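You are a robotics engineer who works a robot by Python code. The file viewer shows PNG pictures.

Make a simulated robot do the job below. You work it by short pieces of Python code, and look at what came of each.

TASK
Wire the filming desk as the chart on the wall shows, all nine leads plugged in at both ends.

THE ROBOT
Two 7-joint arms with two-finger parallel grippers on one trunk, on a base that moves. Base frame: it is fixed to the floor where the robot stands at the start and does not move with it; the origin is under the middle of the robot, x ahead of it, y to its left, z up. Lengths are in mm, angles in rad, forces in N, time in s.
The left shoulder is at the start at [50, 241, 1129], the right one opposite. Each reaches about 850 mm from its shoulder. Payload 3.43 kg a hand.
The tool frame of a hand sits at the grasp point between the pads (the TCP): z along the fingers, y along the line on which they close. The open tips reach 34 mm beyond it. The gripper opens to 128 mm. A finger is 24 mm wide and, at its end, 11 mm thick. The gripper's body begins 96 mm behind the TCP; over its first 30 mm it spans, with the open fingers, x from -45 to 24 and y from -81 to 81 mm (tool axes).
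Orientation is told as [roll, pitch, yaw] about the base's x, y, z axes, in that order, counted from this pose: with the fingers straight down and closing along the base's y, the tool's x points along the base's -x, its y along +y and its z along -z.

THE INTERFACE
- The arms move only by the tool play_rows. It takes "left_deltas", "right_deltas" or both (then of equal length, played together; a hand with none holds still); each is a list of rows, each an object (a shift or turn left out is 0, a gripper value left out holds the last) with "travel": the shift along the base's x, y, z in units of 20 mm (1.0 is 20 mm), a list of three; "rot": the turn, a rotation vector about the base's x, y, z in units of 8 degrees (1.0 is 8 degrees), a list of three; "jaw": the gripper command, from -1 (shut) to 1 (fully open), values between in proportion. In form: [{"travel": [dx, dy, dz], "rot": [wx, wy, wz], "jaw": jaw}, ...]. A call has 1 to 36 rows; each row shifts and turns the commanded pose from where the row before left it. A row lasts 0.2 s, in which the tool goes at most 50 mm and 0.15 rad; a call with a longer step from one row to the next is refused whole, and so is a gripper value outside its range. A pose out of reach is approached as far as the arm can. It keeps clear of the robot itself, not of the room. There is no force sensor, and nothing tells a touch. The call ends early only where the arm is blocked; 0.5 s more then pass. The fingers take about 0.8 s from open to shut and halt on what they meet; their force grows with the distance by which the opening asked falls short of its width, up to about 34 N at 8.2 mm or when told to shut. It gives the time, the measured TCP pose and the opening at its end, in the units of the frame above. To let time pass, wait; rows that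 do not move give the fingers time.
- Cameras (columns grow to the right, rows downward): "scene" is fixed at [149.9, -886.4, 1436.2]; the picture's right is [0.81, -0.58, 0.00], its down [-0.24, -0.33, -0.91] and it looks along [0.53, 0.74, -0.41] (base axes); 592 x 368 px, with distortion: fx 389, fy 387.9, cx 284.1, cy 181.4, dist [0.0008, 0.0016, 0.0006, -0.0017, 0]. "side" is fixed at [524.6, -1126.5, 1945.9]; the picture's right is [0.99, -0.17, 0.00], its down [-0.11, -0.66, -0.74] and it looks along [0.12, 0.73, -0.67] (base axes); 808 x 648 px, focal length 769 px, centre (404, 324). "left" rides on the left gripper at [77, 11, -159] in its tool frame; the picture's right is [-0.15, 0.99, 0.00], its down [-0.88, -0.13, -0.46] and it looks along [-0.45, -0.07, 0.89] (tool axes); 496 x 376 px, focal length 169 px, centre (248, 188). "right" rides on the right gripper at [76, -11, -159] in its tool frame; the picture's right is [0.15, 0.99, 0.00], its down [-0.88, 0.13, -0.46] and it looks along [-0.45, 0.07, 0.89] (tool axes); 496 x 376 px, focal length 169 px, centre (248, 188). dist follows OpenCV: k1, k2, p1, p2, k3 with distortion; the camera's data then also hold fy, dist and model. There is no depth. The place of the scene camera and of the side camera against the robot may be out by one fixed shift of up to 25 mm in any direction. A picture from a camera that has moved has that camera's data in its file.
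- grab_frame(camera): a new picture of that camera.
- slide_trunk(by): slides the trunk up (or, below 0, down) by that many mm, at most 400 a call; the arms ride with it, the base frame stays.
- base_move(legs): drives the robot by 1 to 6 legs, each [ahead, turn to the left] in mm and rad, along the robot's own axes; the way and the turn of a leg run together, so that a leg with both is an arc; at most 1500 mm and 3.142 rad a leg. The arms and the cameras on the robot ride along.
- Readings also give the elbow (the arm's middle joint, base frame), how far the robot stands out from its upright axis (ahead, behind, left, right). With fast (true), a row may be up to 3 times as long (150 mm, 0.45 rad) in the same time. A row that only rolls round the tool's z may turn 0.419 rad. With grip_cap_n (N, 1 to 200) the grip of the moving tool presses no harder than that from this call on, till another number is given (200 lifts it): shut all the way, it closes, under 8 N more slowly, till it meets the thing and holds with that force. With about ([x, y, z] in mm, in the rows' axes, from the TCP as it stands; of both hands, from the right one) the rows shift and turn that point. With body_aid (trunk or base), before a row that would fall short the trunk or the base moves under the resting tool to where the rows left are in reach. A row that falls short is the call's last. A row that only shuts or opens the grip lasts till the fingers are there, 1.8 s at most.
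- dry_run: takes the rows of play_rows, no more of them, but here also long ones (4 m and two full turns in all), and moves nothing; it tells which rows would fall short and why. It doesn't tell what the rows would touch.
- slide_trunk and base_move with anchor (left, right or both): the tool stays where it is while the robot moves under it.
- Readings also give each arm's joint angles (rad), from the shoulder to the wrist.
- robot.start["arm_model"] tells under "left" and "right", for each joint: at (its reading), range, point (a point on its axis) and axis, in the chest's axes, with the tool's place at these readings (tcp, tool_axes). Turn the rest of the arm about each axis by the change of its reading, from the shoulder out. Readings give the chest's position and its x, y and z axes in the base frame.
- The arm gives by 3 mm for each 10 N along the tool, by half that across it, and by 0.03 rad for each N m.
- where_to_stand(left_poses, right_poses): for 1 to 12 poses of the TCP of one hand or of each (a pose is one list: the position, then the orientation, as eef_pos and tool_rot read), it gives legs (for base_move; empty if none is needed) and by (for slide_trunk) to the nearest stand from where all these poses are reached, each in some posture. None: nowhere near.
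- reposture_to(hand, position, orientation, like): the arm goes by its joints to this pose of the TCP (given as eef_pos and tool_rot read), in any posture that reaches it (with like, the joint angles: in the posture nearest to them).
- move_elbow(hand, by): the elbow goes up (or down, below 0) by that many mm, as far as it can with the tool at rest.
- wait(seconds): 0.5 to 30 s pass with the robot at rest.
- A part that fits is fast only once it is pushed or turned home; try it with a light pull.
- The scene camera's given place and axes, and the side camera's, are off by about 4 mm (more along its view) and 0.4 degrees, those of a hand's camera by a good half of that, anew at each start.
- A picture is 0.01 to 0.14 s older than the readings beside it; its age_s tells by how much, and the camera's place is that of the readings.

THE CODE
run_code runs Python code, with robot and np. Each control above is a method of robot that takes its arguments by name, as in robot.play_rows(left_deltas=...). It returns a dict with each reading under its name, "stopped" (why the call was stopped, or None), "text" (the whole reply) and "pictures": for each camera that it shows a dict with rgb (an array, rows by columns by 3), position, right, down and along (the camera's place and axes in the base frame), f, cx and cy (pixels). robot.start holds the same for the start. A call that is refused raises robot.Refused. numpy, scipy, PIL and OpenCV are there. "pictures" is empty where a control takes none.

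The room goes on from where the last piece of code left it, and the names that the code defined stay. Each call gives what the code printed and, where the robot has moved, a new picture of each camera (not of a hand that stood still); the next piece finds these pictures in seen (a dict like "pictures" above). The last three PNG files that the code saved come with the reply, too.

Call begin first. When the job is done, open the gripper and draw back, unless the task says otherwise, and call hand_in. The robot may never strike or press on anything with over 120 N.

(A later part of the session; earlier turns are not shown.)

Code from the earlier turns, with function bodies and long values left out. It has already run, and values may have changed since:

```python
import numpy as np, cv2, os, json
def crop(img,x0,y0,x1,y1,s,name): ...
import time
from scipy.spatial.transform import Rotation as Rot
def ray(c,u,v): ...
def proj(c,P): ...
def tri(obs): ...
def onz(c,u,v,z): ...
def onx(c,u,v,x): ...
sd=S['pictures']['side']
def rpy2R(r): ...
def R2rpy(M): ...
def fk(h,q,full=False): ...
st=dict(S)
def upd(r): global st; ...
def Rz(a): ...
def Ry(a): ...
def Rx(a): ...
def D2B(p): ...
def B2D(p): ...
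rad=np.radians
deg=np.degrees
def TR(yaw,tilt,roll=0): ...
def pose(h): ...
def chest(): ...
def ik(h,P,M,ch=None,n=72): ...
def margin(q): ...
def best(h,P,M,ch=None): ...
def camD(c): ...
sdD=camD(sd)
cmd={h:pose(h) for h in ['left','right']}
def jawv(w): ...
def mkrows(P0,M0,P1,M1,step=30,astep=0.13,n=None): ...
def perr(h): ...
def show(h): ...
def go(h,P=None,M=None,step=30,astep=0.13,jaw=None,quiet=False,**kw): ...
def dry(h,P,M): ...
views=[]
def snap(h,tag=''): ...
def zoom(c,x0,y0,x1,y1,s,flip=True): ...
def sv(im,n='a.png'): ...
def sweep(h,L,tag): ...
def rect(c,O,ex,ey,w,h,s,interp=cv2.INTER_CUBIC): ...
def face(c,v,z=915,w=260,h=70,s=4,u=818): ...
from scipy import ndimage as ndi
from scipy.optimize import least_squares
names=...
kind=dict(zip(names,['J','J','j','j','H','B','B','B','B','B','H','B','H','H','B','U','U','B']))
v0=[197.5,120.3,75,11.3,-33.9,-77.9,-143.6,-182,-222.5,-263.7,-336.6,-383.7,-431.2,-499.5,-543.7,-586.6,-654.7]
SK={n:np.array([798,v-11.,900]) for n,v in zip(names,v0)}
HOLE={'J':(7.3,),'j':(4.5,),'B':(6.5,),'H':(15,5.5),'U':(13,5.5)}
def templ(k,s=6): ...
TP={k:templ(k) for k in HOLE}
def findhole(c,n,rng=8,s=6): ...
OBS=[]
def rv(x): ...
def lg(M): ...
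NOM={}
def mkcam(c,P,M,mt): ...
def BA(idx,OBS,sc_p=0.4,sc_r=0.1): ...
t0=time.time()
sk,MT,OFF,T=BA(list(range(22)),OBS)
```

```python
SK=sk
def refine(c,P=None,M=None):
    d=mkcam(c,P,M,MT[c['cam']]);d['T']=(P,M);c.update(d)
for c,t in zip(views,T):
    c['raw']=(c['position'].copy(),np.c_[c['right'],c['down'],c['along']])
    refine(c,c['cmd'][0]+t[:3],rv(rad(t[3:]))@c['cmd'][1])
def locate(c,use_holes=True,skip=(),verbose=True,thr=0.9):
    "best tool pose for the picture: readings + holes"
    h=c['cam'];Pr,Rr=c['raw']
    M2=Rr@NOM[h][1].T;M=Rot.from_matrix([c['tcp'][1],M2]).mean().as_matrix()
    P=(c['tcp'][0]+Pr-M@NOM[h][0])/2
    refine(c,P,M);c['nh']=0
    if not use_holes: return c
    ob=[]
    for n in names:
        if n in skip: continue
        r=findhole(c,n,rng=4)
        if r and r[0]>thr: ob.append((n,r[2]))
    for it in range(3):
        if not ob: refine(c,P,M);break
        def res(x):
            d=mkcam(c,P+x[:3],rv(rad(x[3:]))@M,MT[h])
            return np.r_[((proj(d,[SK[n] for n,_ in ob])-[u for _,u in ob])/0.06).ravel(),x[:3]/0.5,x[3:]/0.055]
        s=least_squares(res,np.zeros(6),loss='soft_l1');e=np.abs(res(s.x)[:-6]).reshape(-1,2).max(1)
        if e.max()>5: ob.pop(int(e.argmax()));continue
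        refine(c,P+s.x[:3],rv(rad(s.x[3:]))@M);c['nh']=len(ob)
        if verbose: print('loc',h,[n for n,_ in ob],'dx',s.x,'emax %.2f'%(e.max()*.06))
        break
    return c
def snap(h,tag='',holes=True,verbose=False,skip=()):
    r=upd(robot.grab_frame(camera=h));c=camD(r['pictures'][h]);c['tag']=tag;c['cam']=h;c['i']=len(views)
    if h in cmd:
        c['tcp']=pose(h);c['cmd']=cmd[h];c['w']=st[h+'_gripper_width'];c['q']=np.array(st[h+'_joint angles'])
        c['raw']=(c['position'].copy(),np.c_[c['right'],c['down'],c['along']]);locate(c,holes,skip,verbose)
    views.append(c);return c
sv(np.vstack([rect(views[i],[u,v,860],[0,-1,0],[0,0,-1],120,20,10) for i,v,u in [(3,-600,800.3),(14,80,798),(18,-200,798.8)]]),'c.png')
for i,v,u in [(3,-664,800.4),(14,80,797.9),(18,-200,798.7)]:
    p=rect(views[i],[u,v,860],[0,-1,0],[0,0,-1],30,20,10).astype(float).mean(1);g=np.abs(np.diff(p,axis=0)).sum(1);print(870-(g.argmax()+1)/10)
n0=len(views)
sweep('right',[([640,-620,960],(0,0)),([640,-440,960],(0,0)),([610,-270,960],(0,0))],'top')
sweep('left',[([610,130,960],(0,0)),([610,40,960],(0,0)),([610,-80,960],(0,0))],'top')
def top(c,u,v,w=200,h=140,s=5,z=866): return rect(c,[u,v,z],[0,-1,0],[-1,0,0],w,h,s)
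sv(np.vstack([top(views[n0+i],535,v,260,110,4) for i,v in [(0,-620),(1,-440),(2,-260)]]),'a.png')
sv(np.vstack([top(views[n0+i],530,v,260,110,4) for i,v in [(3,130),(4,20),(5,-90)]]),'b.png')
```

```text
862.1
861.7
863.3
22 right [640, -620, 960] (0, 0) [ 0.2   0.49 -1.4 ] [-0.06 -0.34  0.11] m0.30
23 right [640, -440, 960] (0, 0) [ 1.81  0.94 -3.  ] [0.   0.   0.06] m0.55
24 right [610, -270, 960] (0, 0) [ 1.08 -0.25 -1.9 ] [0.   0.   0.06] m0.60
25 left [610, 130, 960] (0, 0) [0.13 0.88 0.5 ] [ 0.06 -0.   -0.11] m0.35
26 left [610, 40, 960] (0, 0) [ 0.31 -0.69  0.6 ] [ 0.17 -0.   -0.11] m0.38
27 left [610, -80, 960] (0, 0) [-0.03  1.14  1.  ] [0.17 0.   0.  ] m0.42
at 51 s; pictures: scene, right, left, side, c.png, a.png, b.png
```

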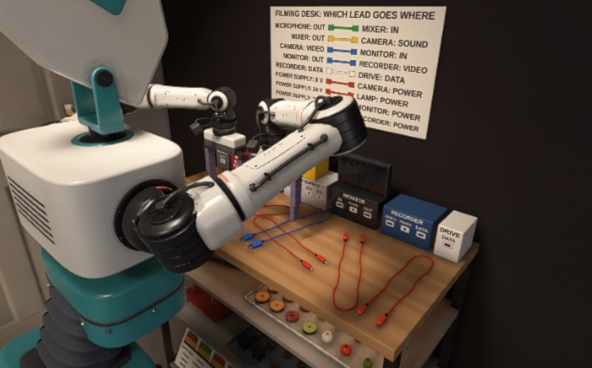

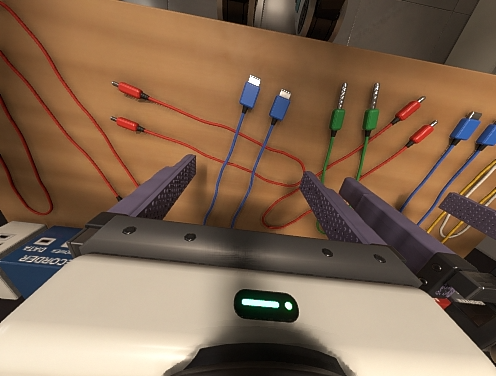

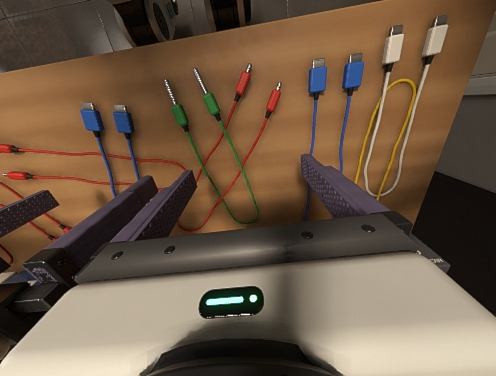

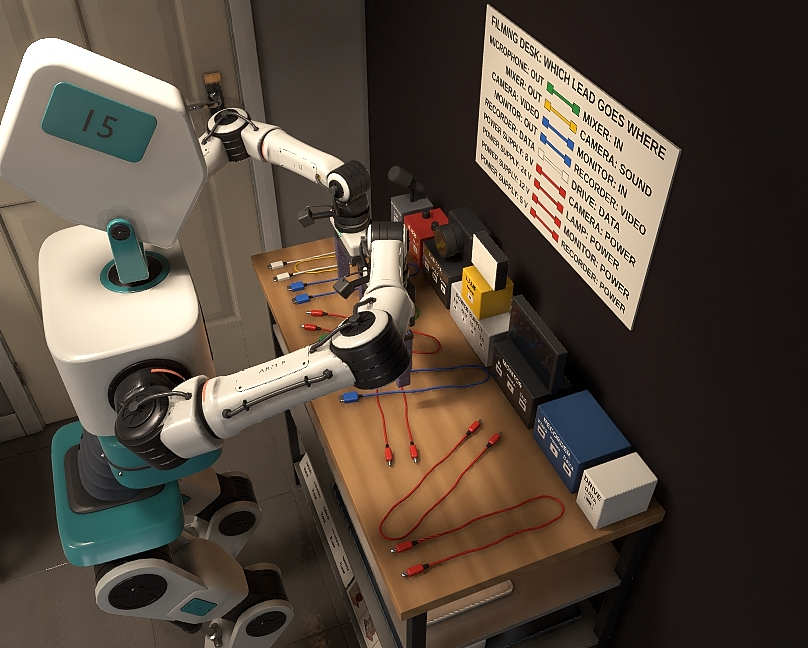

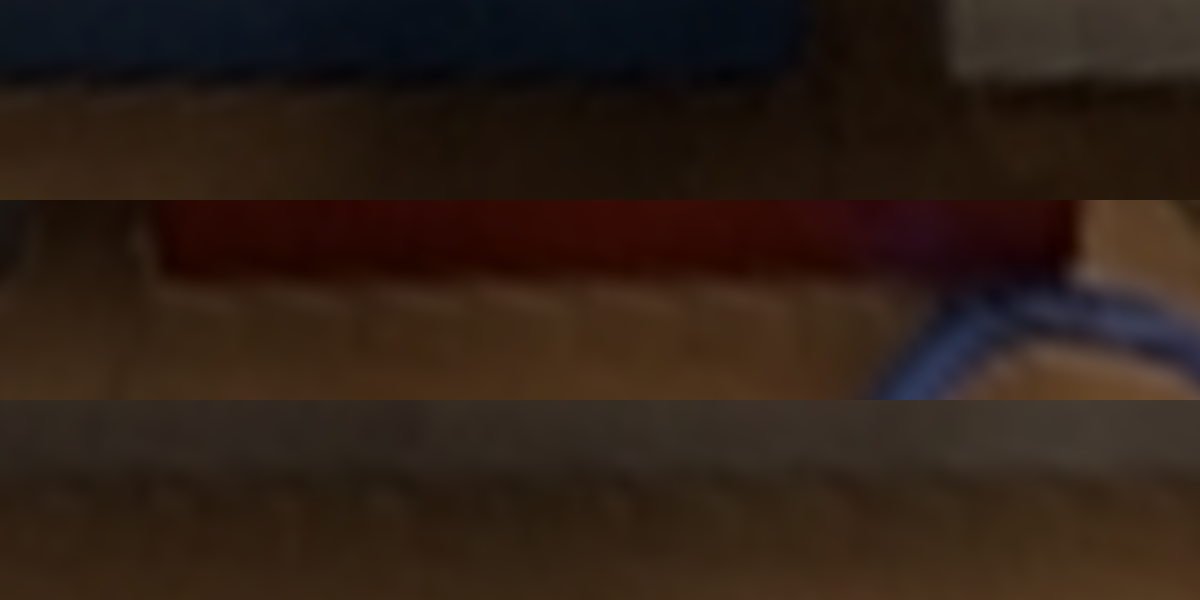

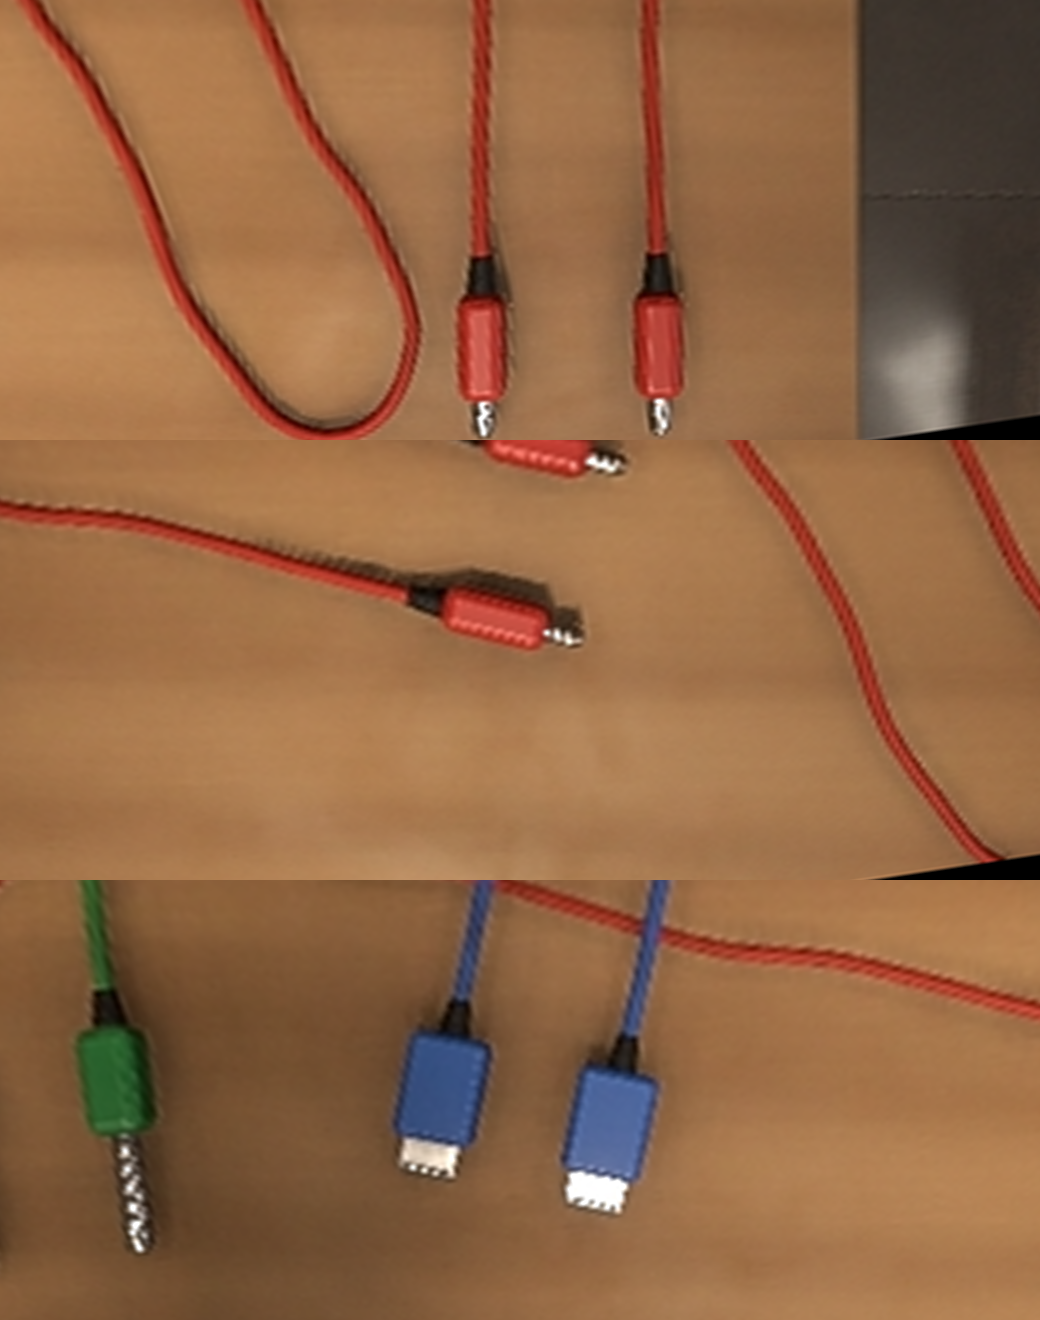

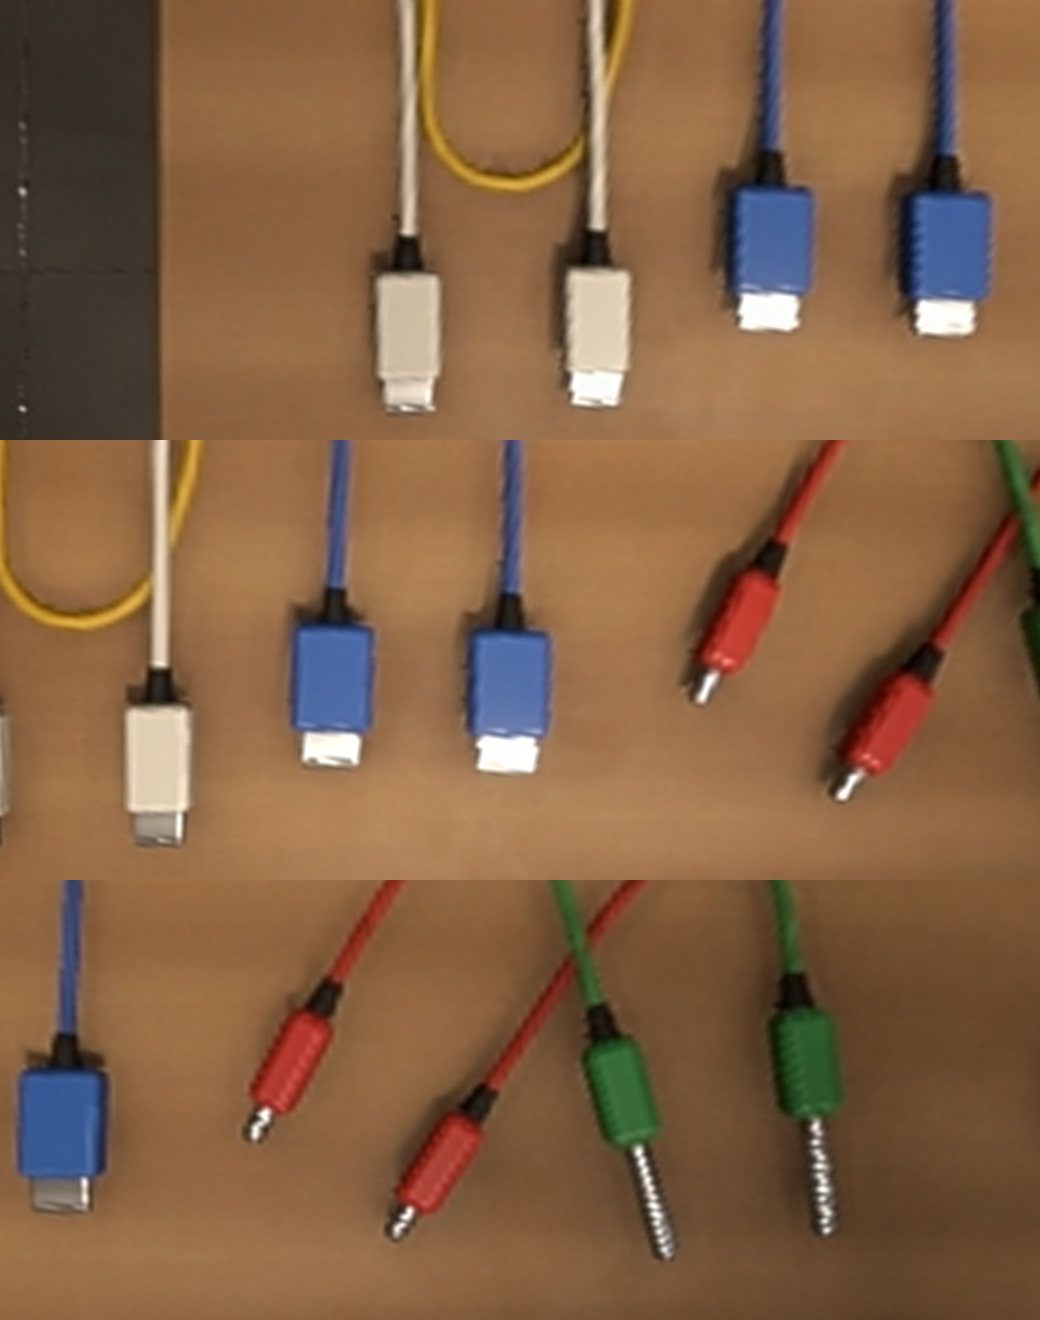

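```python
ZT=862.
go('left',[560,200,1060],TR(0,10));go('right',[560,-640,1060],TR(0,10))
def holes_fixed(c,ns,rng=6):
    ob=[]
    for n in ns:
        O=SK[n];s=6
        im=rect(c,O,[0,-1,0],[0,0,-1],21+2*rng,13+2*rng,s).astype(np.float32).mean(2)
        r=cv2.matchTemplate(im,cv2.GaussianBlur(TP[kind[n]],(0,0),4),cv2.TM_CCOEFF_NORMED);j,i=np.unravel_index(r.argmax(),r.shape)
        P=O+np.array([0,-(i/s-rng),-(j/s-rng)]);ob.append((n,r.max(),proj(c,P)))
    return ob
sp={'mic':(624,240),'mixin':(670,314),'mixout':(701,356),'csound':(746,423),'cvideo':(779,468),'cpower':(812,515),'8V':(861,590),'24V':(894,636),'12V':(928,688),'5V':(964,741),'lamp':(921,552)}
sp={k:(240+v[0]/4,160+v[1]/4) for k,v in sp.items()}
sp.update({k:(360+v[0]/4,340+v[1]/4) for k,v in {'min':(555,120),'mpower':(601,189),'mout':(650,258),'rvideo':(727,368),'rpower':(776,440),'rdata':(828,517),'ddata':(916,648)}.items()})
def adj(c,x):
    d=dict(c);d['position']=c['position']+x[:3];Q=rv(rad(x[3:]))
    for k in ['right','down','along']: d[k]=Q@c[k]
    return d
crop(sd['rgb'],240,160,540,420,4,'c.png')
# extra points on the desk: plug centres seen by the hands
ex=[([535-(345-220)/4,-620-(482-520)/4,867.5],(404.3,546.3)),([535-(347-220)/4,-620-(658-520)/4,867.5],(415.3,570.5)),([530-(325-220)/4,130-(408-520)/4,866],(277,264.8)),([530-(320-220)/4,130-(598-520)/4,866],(282.5,276.8)),([535-(1088-880-220)/4,-260-(442-520)/4,867],(347.5,380.3))]
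f=lambda x:np.r_[np.concatenate([proj(adj(sdD,x),SK[k])-v for k,v in sp.items()]+[proj(adj(sdD,x),a)-b for a,b in ex])/0.3,x[:3]/20,x[3:]/0.4]
s=least_squares(f,np.zeros(6));XS=s.x;print(XS,np.abs(f(XS)[:-6]).max()*.3)
sdC=adj(sdD,XS)
def plan(c,s=1.4,z=864):
    im=rect(c,[640,-240,z],[0,-1,0],[-1,0,0],1000,400,s).copy()
    for v in range(200,-701,-100):
        x=int((-240-v+500)*s);cv2.line(im,(x,int(400*s)-12),(x,int(400*s)),(255,255,255),1);cv2.putText(im,str(v),(x+2,int(400*s)-4),0,0.4,(255,255,255),1)
    for u in range(500,801,100):
        y=int((640-u+200)*s);cv2.line(im,(0,y),(12,y),(255,255,255),1);cv2.putText(im,str(u),(2,y-3),0,0.4,(255,255,255),1)
    return im
sv(plan(sdC),'a.png')
sv(top(views[27],640,-110,260,260,4),'b.png')
os.remove('c.png')
```

```text
left P [ 559.64  200.31 1060.2 ] err [-0.36  0.31  0.2 ] [-0.17 -0.03 -0.32] w 127.8 q [ 1.98  1.37 -1.5   1.83 -1.44  1.85 -2.67] m 0.16
right P [ 559.46 -638.95 1060.3 ] err [-0.54  1.05  0.3 ] [-0.  -0.2  0. ] w 128.2 q [ 2.3   1.37 -1.86  1.88 -1.39  1.78 -2.62] m 0.23
[-12.38  -0.68  -9.73  -0.34   0.02   0.1 ] 0.9838129191809344
at 57 s; pictures: scene, right, left, side, a.png, b.png
```

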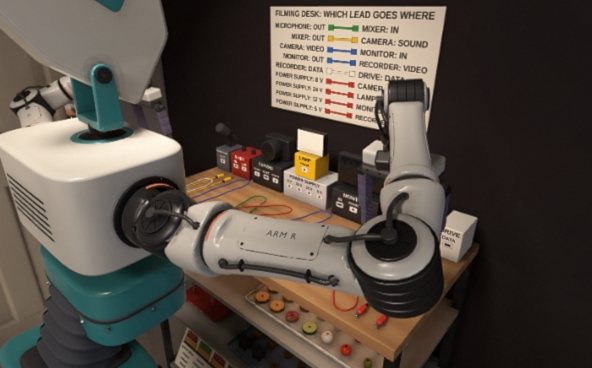

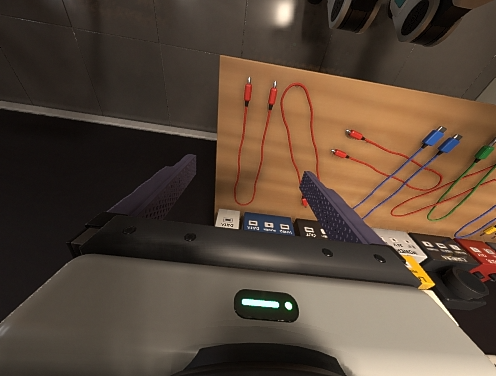

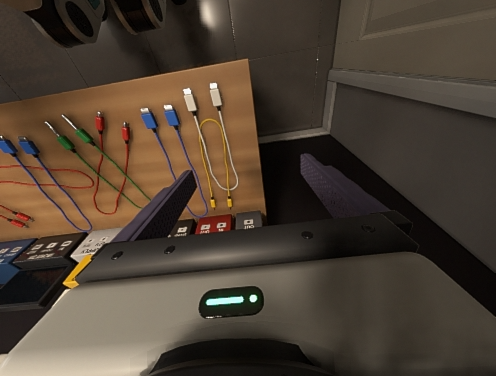

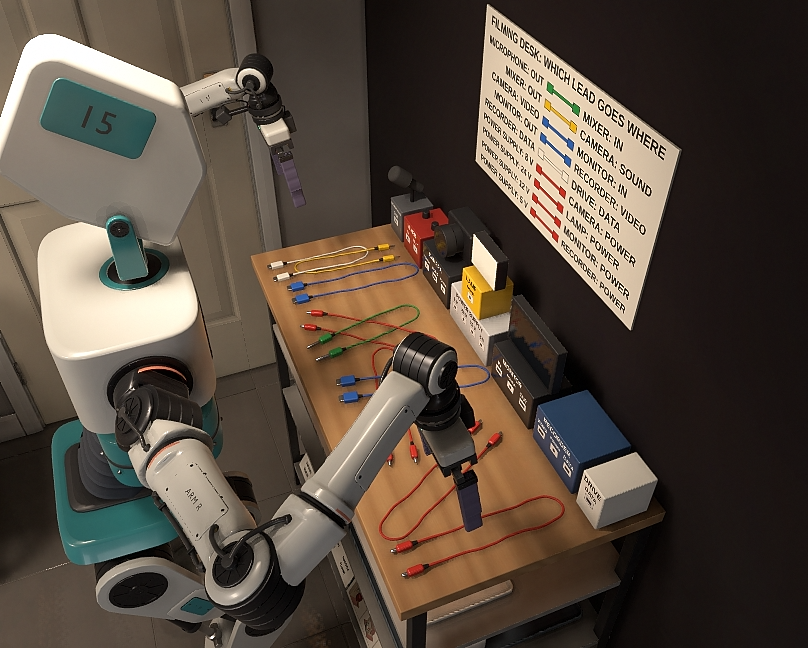

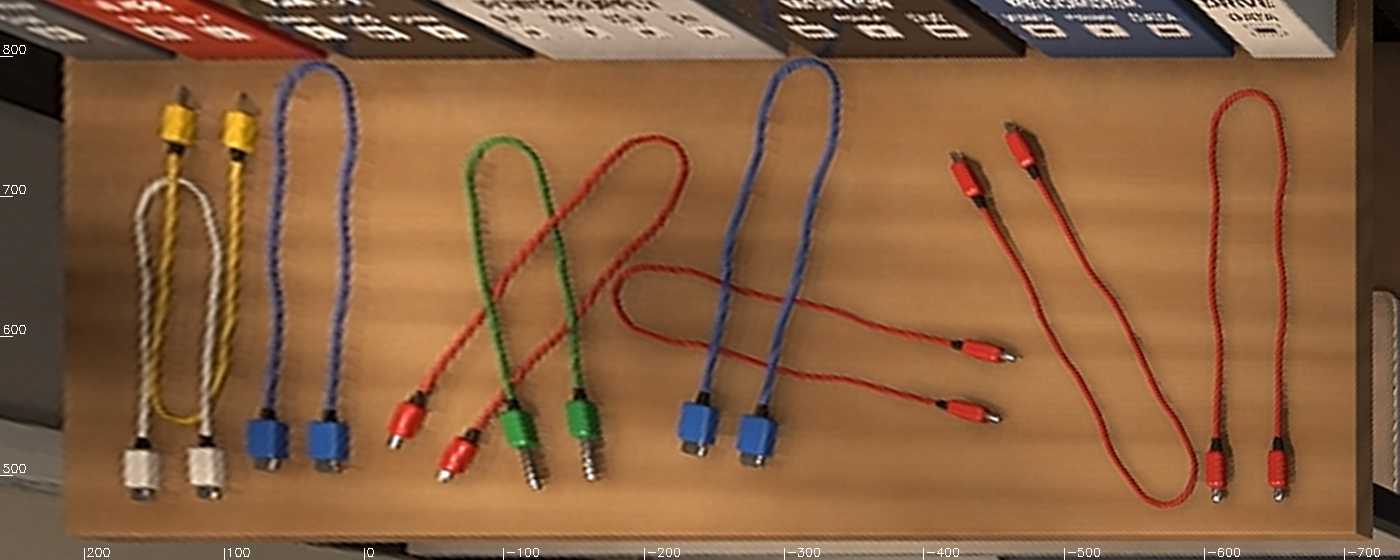

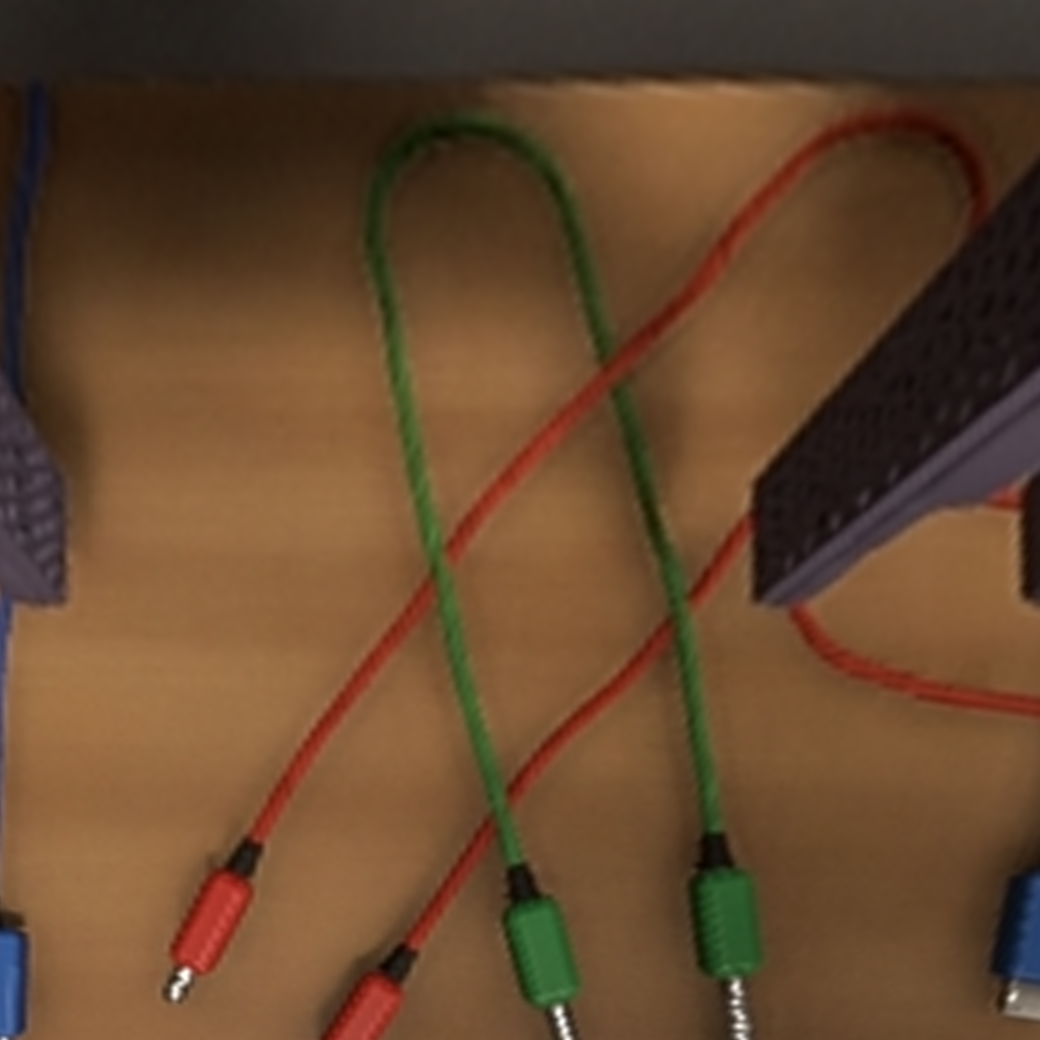

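```python
def onv(c,u,v,y):
    d=ray(c,u,v);return c['position']+d*(y-c['position'][1])/d[1]
for n,p,y in [('mic front',(388.5,171),173),('lens c',(441.3,242),-52),('lens top',(441,226),-52),('lamp panel',(497,262),-252),('lamp box',(481.5,293),-253),('screen',(558.7,354.2),-465),('mon box',(533.5,399),-470),('knob',(435,223),56)]:
    print(n,onv(sdC,*p,y))
def jaw(h,w,cap=None):
    kw={} if cap is None else {'grip_cap_n':cap}
    r=upd(robot.play_rows(**{h+'_deltas':[{'jaw':jawv(w)}]},**kw));return st[h+'_gripper_width']
print(jaw('right',12),jaw('left',128))
go('right',[620,-330,990],TR(0,0))
go('left',[640,-150,990],TR(-60,45))
a=snap('left');b=snap('right')
P,M=b['T']
def box(M,P,pts): return P+np.asarray(pts,float)@M.T
def mark(c,P3,x0,y0,x1,y1,s,col=(0,255,0),lines=False):
    im=zoom(c,x0,y0,x1,y1,s,False).copy();uv=(proj(c,P3)-[x0,y0])*s
    for p in uv.reshape(-1,2): cv2.circle(im,(int(p[0]),int(p[1])),2,col,-1)
    return im[::-1,::-1].copy()
pts=box(M,P,[[x,y,z] for x in(-12,12) for y in(-6,6,17) for z in (0,34)])
uv=proj(a,pts).mean(0).astype(int);print(uv)
sv(mark(a,pts,uv[0]-50,uv[1]-40,uv[0]+50,uv[1]+40,8),'a.png')
sv(mark(b,pts,200,130,300,230,8),'b.png')
```

```text
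mic front [ 781.    173.   1036.74]
lens c [810.54 -52.   988.93]
lens top [ 808.32  -52.   1029.61]
lamp panel [ 828.98 -252.   1076.12]
lamp box [ 802.24 -253.   1011.65]
screen [ 839.6 -465.  1032.8]
mon box [ 800.99 -470.    942.59]
knob [844.56  56.   957.23]
12.4 127.8
right P [ 619.34 -329.19  988.4 ] err [-0.66  0.81 -1.6 ] [-0.29  0.06 -0.06] w 12.4 q [ 2.02  0.45 -1.87  1.62 -1.18  1.47 -2.05] m 0.54
left P [ 634.81 -128.95  994.  ] err [-5.19 21.05  4.  ] [1.3  2.05 3.89] w 127.8 q [ 1.65  0.97 -1.53  2.05 -1.55  0.9  -3.01] m -0.01
[194 206]
at 64 s; pictures: scene, right, left, side, a.png, b.png
```

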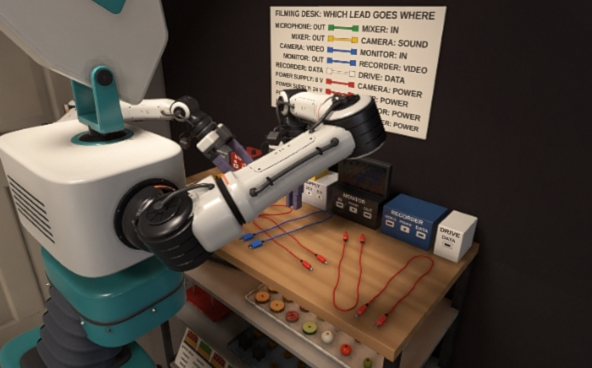

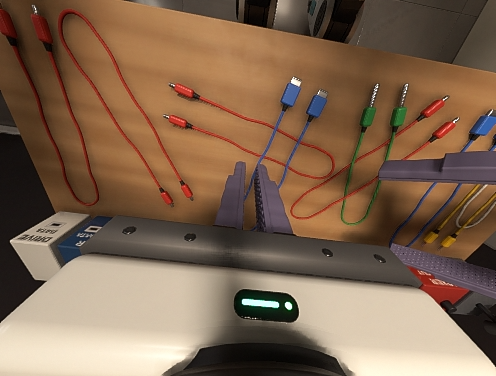

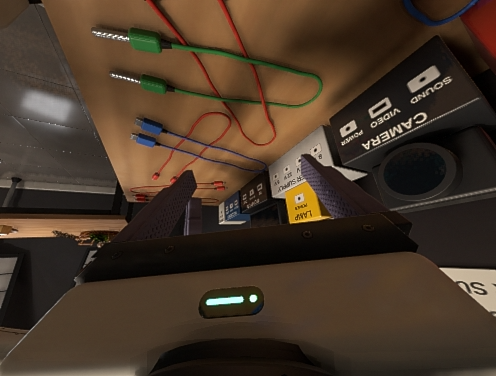

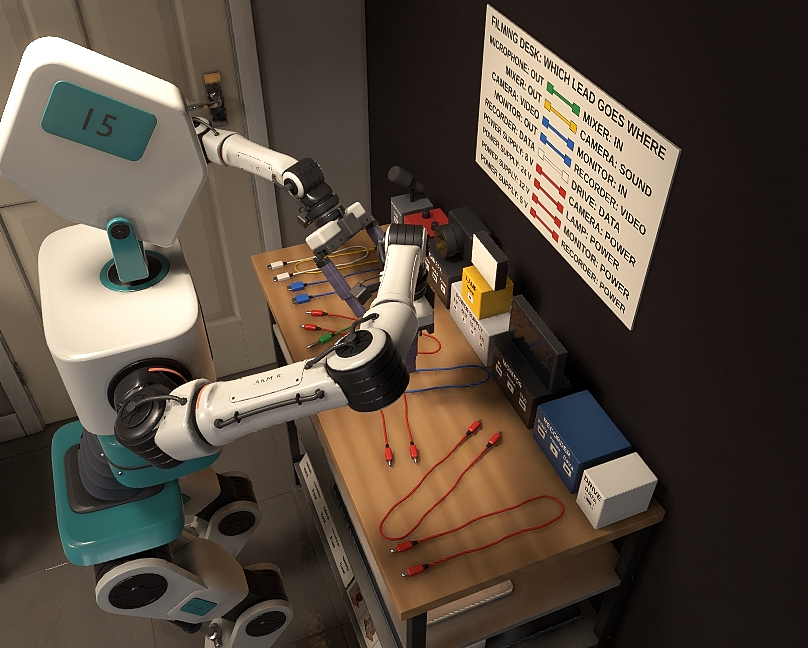

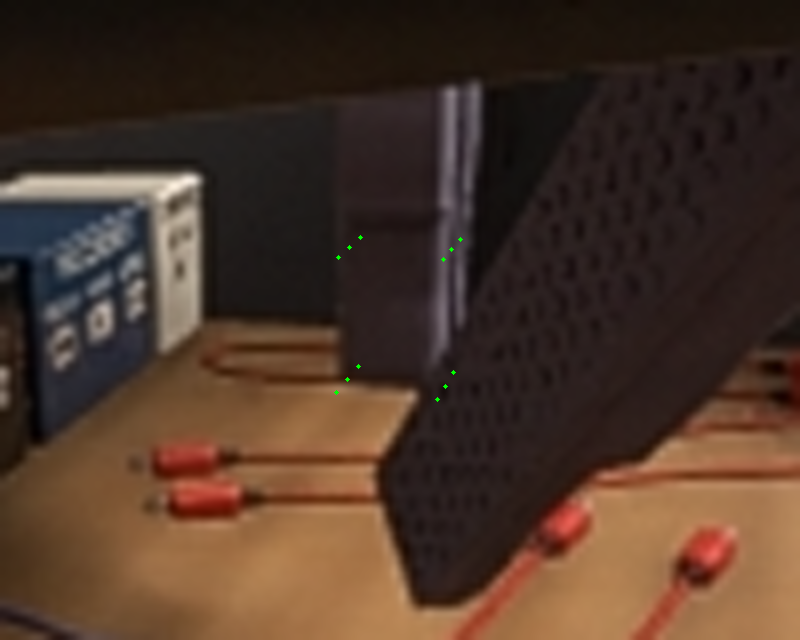

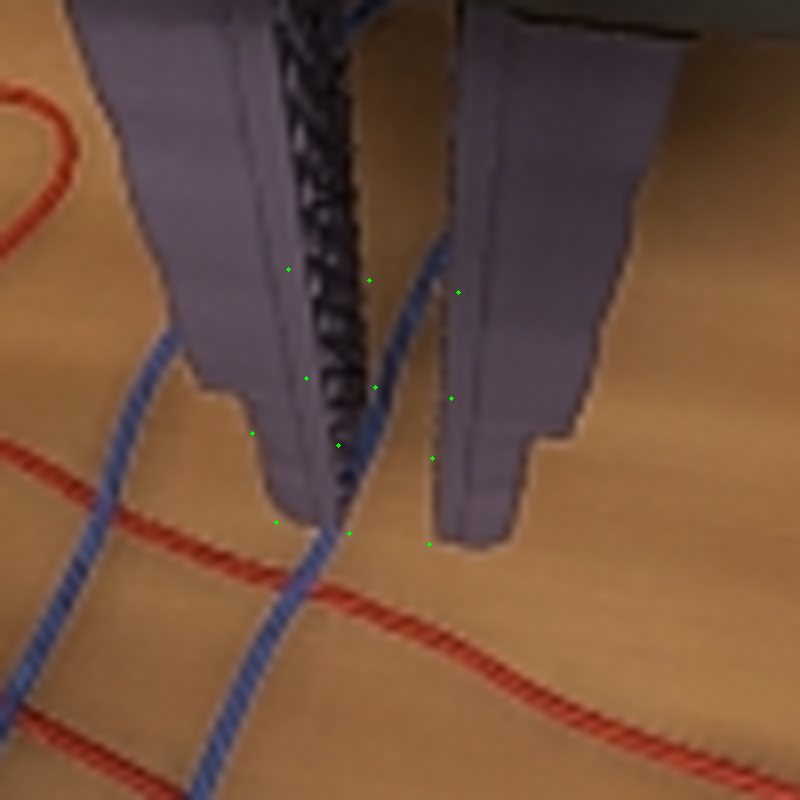

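```python
def gap(h,P,M):
    "rough distance between the two hands (boxes as point sets)"
    o='left' if h=='right' else 'right'
    pts=np.array([[x,y,z] for x in(-45,0,24) for y in np.linspace(-81,81,7) for z in(-96,-130)]+[[77,0,-159],[90,0,-170],[0,0,-180],[0,0,-236]]+[[0,y,z] for y in(-20,20) for z in(34,0,-50)])
    A=box(M,P,pts);B=box(cmd[o][1],cmd[o][0],pts)
    return np.linalg.norm(A[:,None]-B[None],axis=2).min()
def path(h,WP,step=30,astep=0.13,jaw=None,quiet=False,check=True,**kw):
    P0,M0=cmd[h];rows=[];poses=[]
    for P,M in WP:
        P=P0 if P is None else np.asarray(P,float);M=M0 if M is None else M
        rr=mkrows(P0,M0,P,M,step,astep);n=len(rr);w=lg(M@M0.T)
        poses+=[(P0+(P-P0)*(k+1)/n,rv(w*(k+1)/n)@M0) for k in range(n)];rows+=rr;P0,M0=P,M
    g=min(gap(h,*p) for p in poses)
    if g<55: raise Exception('hands too close %.0f'%g)
    if jaw is not None: rows[0]['jaw']=jawv(jaw)
    for i in range(0,len(rows),36):
        rr=rows[i:i+36]
        if check:
            t=robot.dry_run(**{h+'_deltas':rr})['text']
            if 'every row is in reach' not in t: raise Exception('dry run: '+t)
        r=upd(robot.play_rows(**{h+'_deltas':rr},**kw));cmd[h]=poses[i+len(rr)-1];e=perr(h)
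        if r['stopped'] or np.linalg.norm(e[0])>12 or np.linalg.norm(e[1])>4:
            print(r['text'][:300],e);cmd[h]=pose(h);raise Exception('move fell short')
    if not quiet: show(h)
    return True
def go(h,P=None,M=None,**kw): return path(h,[(P,M)],**kw)
cmd['left']=pose('left')
go('left',[600,60,1060],TR(0,20))
go('right',[745,-470,950],TR(10,15),jaw=50)
a=snap('right',verbose=True)
def grid(im,u,v,w,h,s,d=10):
    im=im.copy()
    for vv in np.arange(np.ceil((v-w/2)/d)*d,v+w/2,d):
        x=int((v+w/2-vv)*s);cv2.line(im,(x,0),(x,8),(255,255,255),1);cv2.putText(im,'%d'%vv,(x-14,22),0,0.4,(255,255,255),1)
        for uu in np.arange(np.ceil((u-h/2)/d)*d,u+h/2,d): cv2.circle(im,(x,int((u+h/2-uu)*s)),1,(255,255,255),-1)
    for uu in np.arange(np.ceil((u-h/2)/d)*d,u+h/2,d):
        y=int((u+h/2-uu)*s);cv2.putText(im,'%d'%uu,(2,y+4),0,0.4,(255,255,255),1)
    return im
def topg(c,u,v,w=100,h=80,s=8,z=867.5,d=10): return grid(top(c,u,v,w,h,s,z),u,v,w,h,s,d)
sv(topg(a,720,-450))
```

```text
left P [ 600.32   59.11 1060.9 ] err [ 0.32 -0.89  0.9 ] [ 0.11 -0.11  0.1 ] w 127.8 q [ 1.96  1.11 -1.5   2.04 -1.51  1.66 -2.22] m 0.35
right P [ 744.69 -467.57  948.7 ] err [-0.31  2.43 -1.3 ] [ 0.08  0.18 -0.12] w 50.5 q [ 1.89  0.71 -1.92  1.45 -1.45  1.24 -2.6 ] m 0.41
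loc right ['12V', '5V', 'mout', 'rpower', 'rdata', 'ddata'] dx [ 0.99 -0.91  0.84 -0.02 -0.01  0.  ] emax 0.03
at 69 s; pictures: scene, right, left, side, a.png
```

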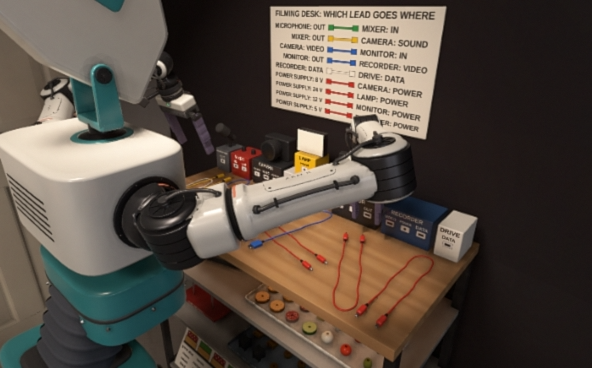

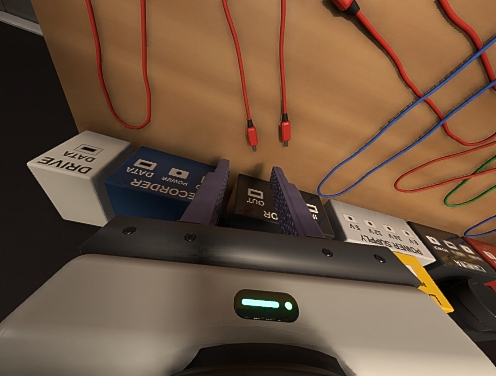

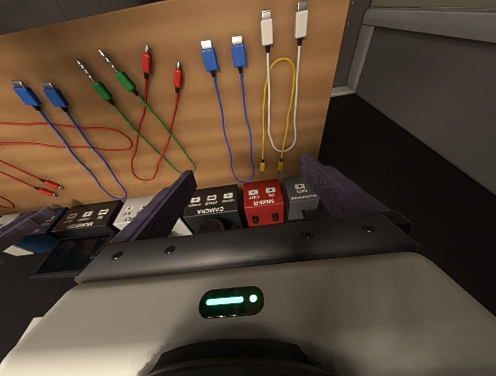

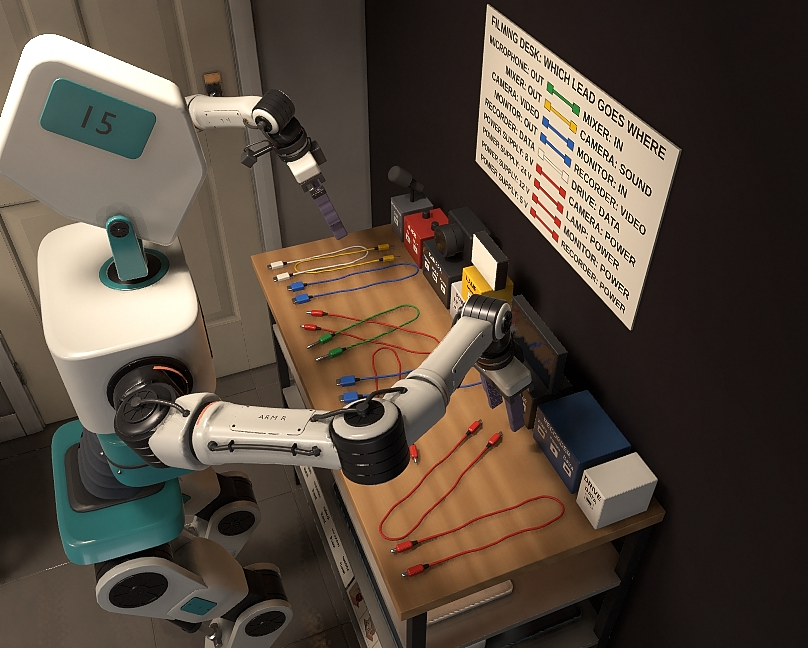

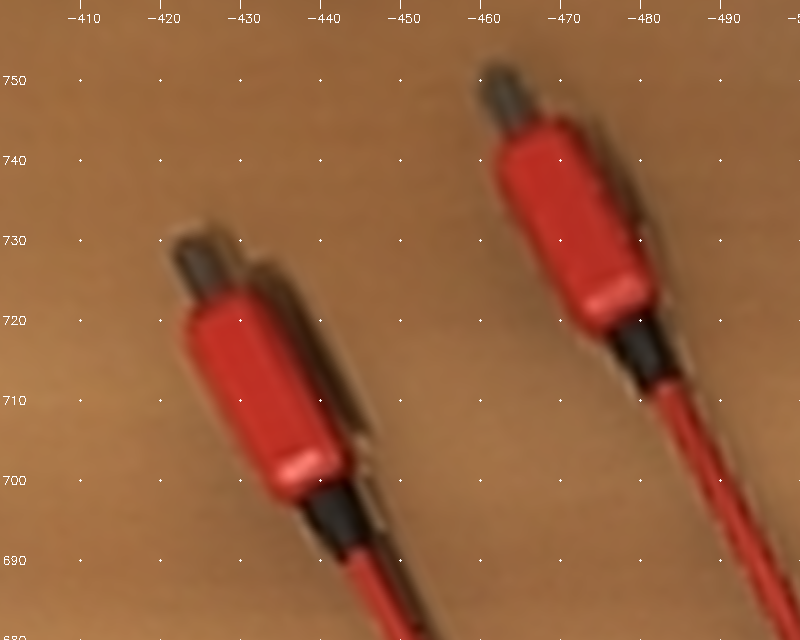

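```python
from scipy.spatial import ConvexHull
from scipy.special import ndtr
# body width, body height, tip length, tip width, tip height, round
DIM={'B':[11.5,11.5,9.5,5.5,5.5,1],'J':[14.5,14.5,30,6.35,6.35,1],'j':[10,10,14,3.5,3.5,1],'H':[20,10,9.5,14,4.5,0],'U':[16,8,9.5,12,4.5,0]}
BL=26.
def ring(x,w,h,rnd):
    if rnd: a=np.arange(8)*np.pi/4+np.pi/8;k=1/np.cos(np.pi/8);return np.c_[np.full(8,x),w/2*k*np.cos(a),h/2*k*np.sin(a)]
    return np.array([[x,sy*w/2,sz*h/2] for sy in(-1,1) for sz in(-1,1)])
def parts(k,d=None):
    W,H,TL,TW,TH,r=d if d is not None else DIM[k];b=1.0
    body=np.vstack([ring(-BL/2,W-2*b,H-2*b,r),ring(-BL/2+b,W,H,r),ring(BL/2-b,W,H,r),ring(BL/2,W-2*b,H-2*b,r)])
    tip=np.vstack([ring(BL/2,TW,TH,r),ring(BL/2+TL-0.8,TW,TH,r),ring(BL/2+TL,TW-1.4,TH-1.4,r)])
    boot=np.vstack([ring(-BL/2,7,7,1),ring(-BL/2-9,4.6,4.6,1)])
    return [boot,body,tip]
def hull(uv): return uv[ConvexHull(uv).vertices]
def alpha(uv,XY,sig=0.55):
    e=ConvexHull(uv).equations;return ndtr(-(XY@e[:,:2].T+e[:,2]).max(-1)/sig)
def PM(yaw,pitch=0,roll=0): return Rz(rad(yaw))@Ry(-rad(pitch))@Rx(rad(roll))
def bodyscore(rgb,k):
    f=rgb.astype(float)+3;Rr,G,B=f[...,0],f[...,1],f[...,2]
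    if k=='B': return (0.48*Rr-G)/(Rr+20)
    if k=='H': return (B-Rr*0.95)/(B+Rr+20)
    if k=='J': return (G-Rr*1.15)/(G+Rr+20)
    if k=='j': return ((Rr+G)/2*0.33-B)/(Rr+20)
    if k=='U': return (B-0.6*Rr)/(Rr+20)
SCL={'B':0.16,'H':0.3,'J':0.22,'j':0.12,'U':0.16}
def fitplug(cs,k,u,v,yaw,freez=False,freew=False,z=None):
    if not isinstance(cs,list): cs=[cs]
    z0=ZT+DIM[k][1]/2 if z is None else z;x=np.array([u,v,yaw,z0,DIM[k][0]],float)
    for sig in (2.0,0.7):
        data=[]
        for c in cs:
            uv=proj(c,box(PM(x[2]),np.r_[x[:2],x[3]],parts(k)[1]));m=7 if sig>1 else 3
            x0,y0=np.maximum(uv.min(0)-m,0).astype(int);x1,y1=np.minimum(uv.max(0)+m+1,c['rgb'].shape[1::-1]).astype(int)
            sco=np.clip(bodyscore(c['rgb'][y0:y1,x0:x1],k)/SCL[k]*0.5+0.5,0,1)
            XY=np.stack(np.meshgrid(np.arange(x0,x1)+.5,np.arange(y0,y1)+.5),-1);data.append((c,sco,XY))
        def res(y):
            d=list(DIM[k]);d[0]=y[4];d[1]=y[4] if d[5] else d[1];out=[];P=np.r_[y[:2],y[3]];M=PM(y[2]);pa=parts(k,d)
            for c,sco,XY in data:
                a=alpha(proj(c,box(M,P,pa[1])),XY,sig);cx=(c['position']-P)@M[:,0]
                if cx<-BL/2: a=a*(1-alpha(proj(c,box(M,P,pa[0])),XY,sig))
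                if cx>BL/2 and k!='U': a=a*(1-alpha(proj(c,box(M,P,pa[2])),XY,sig))
                w=1.
                if k=='U' and sig<1: w=1-0.9*alpha(proj(c,box(M,P,pa[2])),XY,sig)
                out.append(((a-sco)*w).ravel())
            return np.r_[np.concatenate(out),(y[3]-z0)*(0.01 if freez else 100),(y[4]-DIM[k][0])*(0.01 if freew else 100)]
        x=least_squares(res,x,diff_step=None).x
    return x
def overlay(c,k,P,M,s=10,half=(30,30),extra=None):
    uv0=proj(c,P).astype(int);x0,y0=uv0-half
    pad=cv2.copyMakeBorder(c['rgb'],100,100,100,100,cv2.BORDER_CONSTANT)
    im=cv2.resize(pad[y0+100:y0+100+2*half[1],x0+100:x0+100+2*half[0]],None,fx=s,fy=s,interpolation=cv2.INTER_CUBIC)
    for pa in parts(k):
        h=(hull(proj(c,box(M,P,pa)))-[x0,y0])*s;cv2.polylines(im,[np.round(h*16).astype(np.int32)],True,(0,255,255),1,cv2.LINE_AA,4)
    if extra is not None:
        for p in (proj(c,extra).reshape(-1,2)-[x0,y0])*s: cv2.circle(im,(int(p[0]),int(p[1])),2,(0,255,0),-1)
    return im[::-1,::-1].copy() if c.get('cam') in('left','right') else im
ims=[]
for cs,k,g in [([a,views[23],views[22]],'B',(731,-472,28)),([views[23],views[24],views[22]],'B',(545,-434,-100)),([views[24],views[27],views[23]],'H',(538,-240,172)),([views[25],views[26],views[27]],'U',(504,158,180)),([views[24],views[26],views[27]],'J',(535,-155,-176)),([views[13],views[14],views[21]],'j',(750,135,0))]:
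    x=fitplug(cs,k,*g,freez=True,freew=True);print(k,x);DIM_=list(DIM[k])
    ims.append(overlay(cs[0],k,np.r_[x[:2],x[3]],PM(x[2]),s=7,half=(28,34)))
sv(np.vstack([np.hstack(ims[:3]),np.hstack(ims[3:])]))
```

```text
B [ 732.97 -472.12   30.78  862.16   11.29]
B [ 546.14 -433.41 -104.19  866.68   11.66]
H [ 537.1  -241.34  168.13  867.37   18.23]
U [504.61 157.18 180.34 866.92  15.4 ]
J [ 539.26 -160.6  -172.46  869.22   13.43]
j [750.8  130.5   -7.17 866.33  13.24]
at 69 s; pictures: a.png
```

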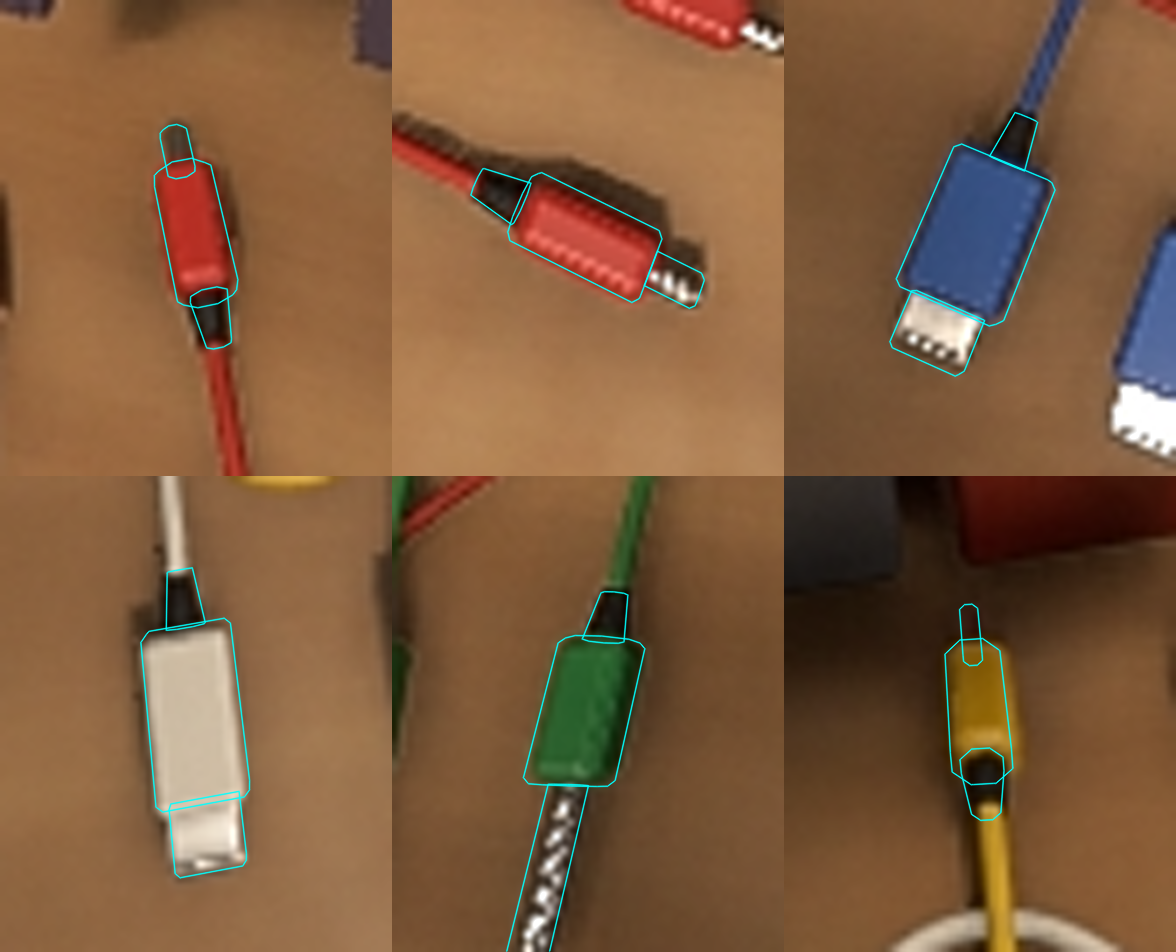

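```python
DIM['B'][:3]=[11,11,9];DIM['H'][2]=9;DIM['U'][2]=9;DIM['J'][:2]=[14,14]
cmd['right']=(cmd['right'][0]+[0.9,-0.5,-0.9],cmd['right'][1])
def grasp_pose(u,v,yaw,th,clear=1.2,front=2.5):
    t=rad(th);px=BL/2-front-34*np.sin(t)-12*np.cos(t)
    return np.array([u+px*np.cos(rad(yaw)),v+px*np.sin(rad(yaw)),ZT+clear+34*np.cos(t)+12*abs(np.sin(t))]),TR(yaw,th)
x=fitplug(a,'B',731,-472,28);print(x)
P,M=grasp_pose(x[0],x[1],28.5,15)
go('right',P+[0,0,22],M,jaw=28,step=20)
b=snap('right',verbose=True);x=fitplug(b,'B',*x[:3]);print(x,b['T'][0]-cmd['right'][0])
P,M=grasp_pose(x[0],x[1],28.5,15)
go('right',P,M,step=8)
c=snap('right',verbose=True);print(c['T'][0]-cmd['right'][0])
Pp=np.r_[x[:2],x[3]];Mp=PM(28.5)
print(jaw('right',0))
d=snap('right',verbose=True);print(d['T'][0]-cmd['right'][0])
G=(d['T'][1].T@(Pp-d['T'][0]),d['T'][1].T@Mp);print(G)
go('right',P+[0,0,32.5],M,step=10)
e=snap('right',verbose=True)
def held(c,G): P,M=c['T'];return P+M@G[0],M@G[1]
sv(np.hstack([overlay(v,'B',*(held(v,G) if v is e else (Pp,Mp)),s=8,half=(20,30)) for v in (b,c,d,e)]))
```

```text
[ 730.47 -472.75   29.46  867.5    11.  ]
right P [ 719.87 -476.66  921.6 ] err [-1.91  0.81  0.45] [-0.17  0.09  0.12] w 28.2 q [ 1.86  0.81 -1.94  1.55 -1.42  1.17 -2.94] m 0.07
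loc right ['rvideo', 'rpower', 'rdata', 'ddata'] dx [-0.18 -0.05 -0.3   0.03  0.01 -0.04] emax 0.06
[ 729.96 -473.16   26.67  867.5    11.  ] [-1.4   0.72 -0.52]
right P [ 720.61 -475.6   899.  ] err [-0.66  2.28 -0.15] [-0.25  0.11 -0.18] w 28.2 q [ 1.82  0.81 -1.95  1.55 -1.45  1.13 -2.92] m 0.08
loc right ['rvideo', 'rpower', 'rdata', 'ddata'] dx [ 0.43 -0.64  0.19  0.03 -0.    0.  ] emax 0.11
[-0.39  1.98 -0.34]
10.7
loc right ['rvideo', 'rpower', 'rdata', 'ddata'] dx [ 0.39 -0.62  0.25  0.03 -0.   -0.  ] emax 0.10
[-0.49  1.91 -0.01]
(array([-1.02, -1.83, 32.99]), array([[-0.97,  0.  , -0.26],
       [ 0.  ,  1.  , -0.  ],
       [ 0.26, -0.  , -0.97]]))
right P [ 720.44 -475.46  930.9 ] err [-0.83  2.42 -0.75] [-0.25  0.11 -0.18] w 10.7 q [ 1.87  0.82 -1.92  1.55 -1.42  1.2  -2.94] m 0.07
loc right ['rvideo', 'rpower', 'rdata', 'ddata'] dx [ 0.39 -0.77  0.01 -0.01 -0.    0.02] emax 0.03
at 73 s; pictures: scene, right, side, a.png
```

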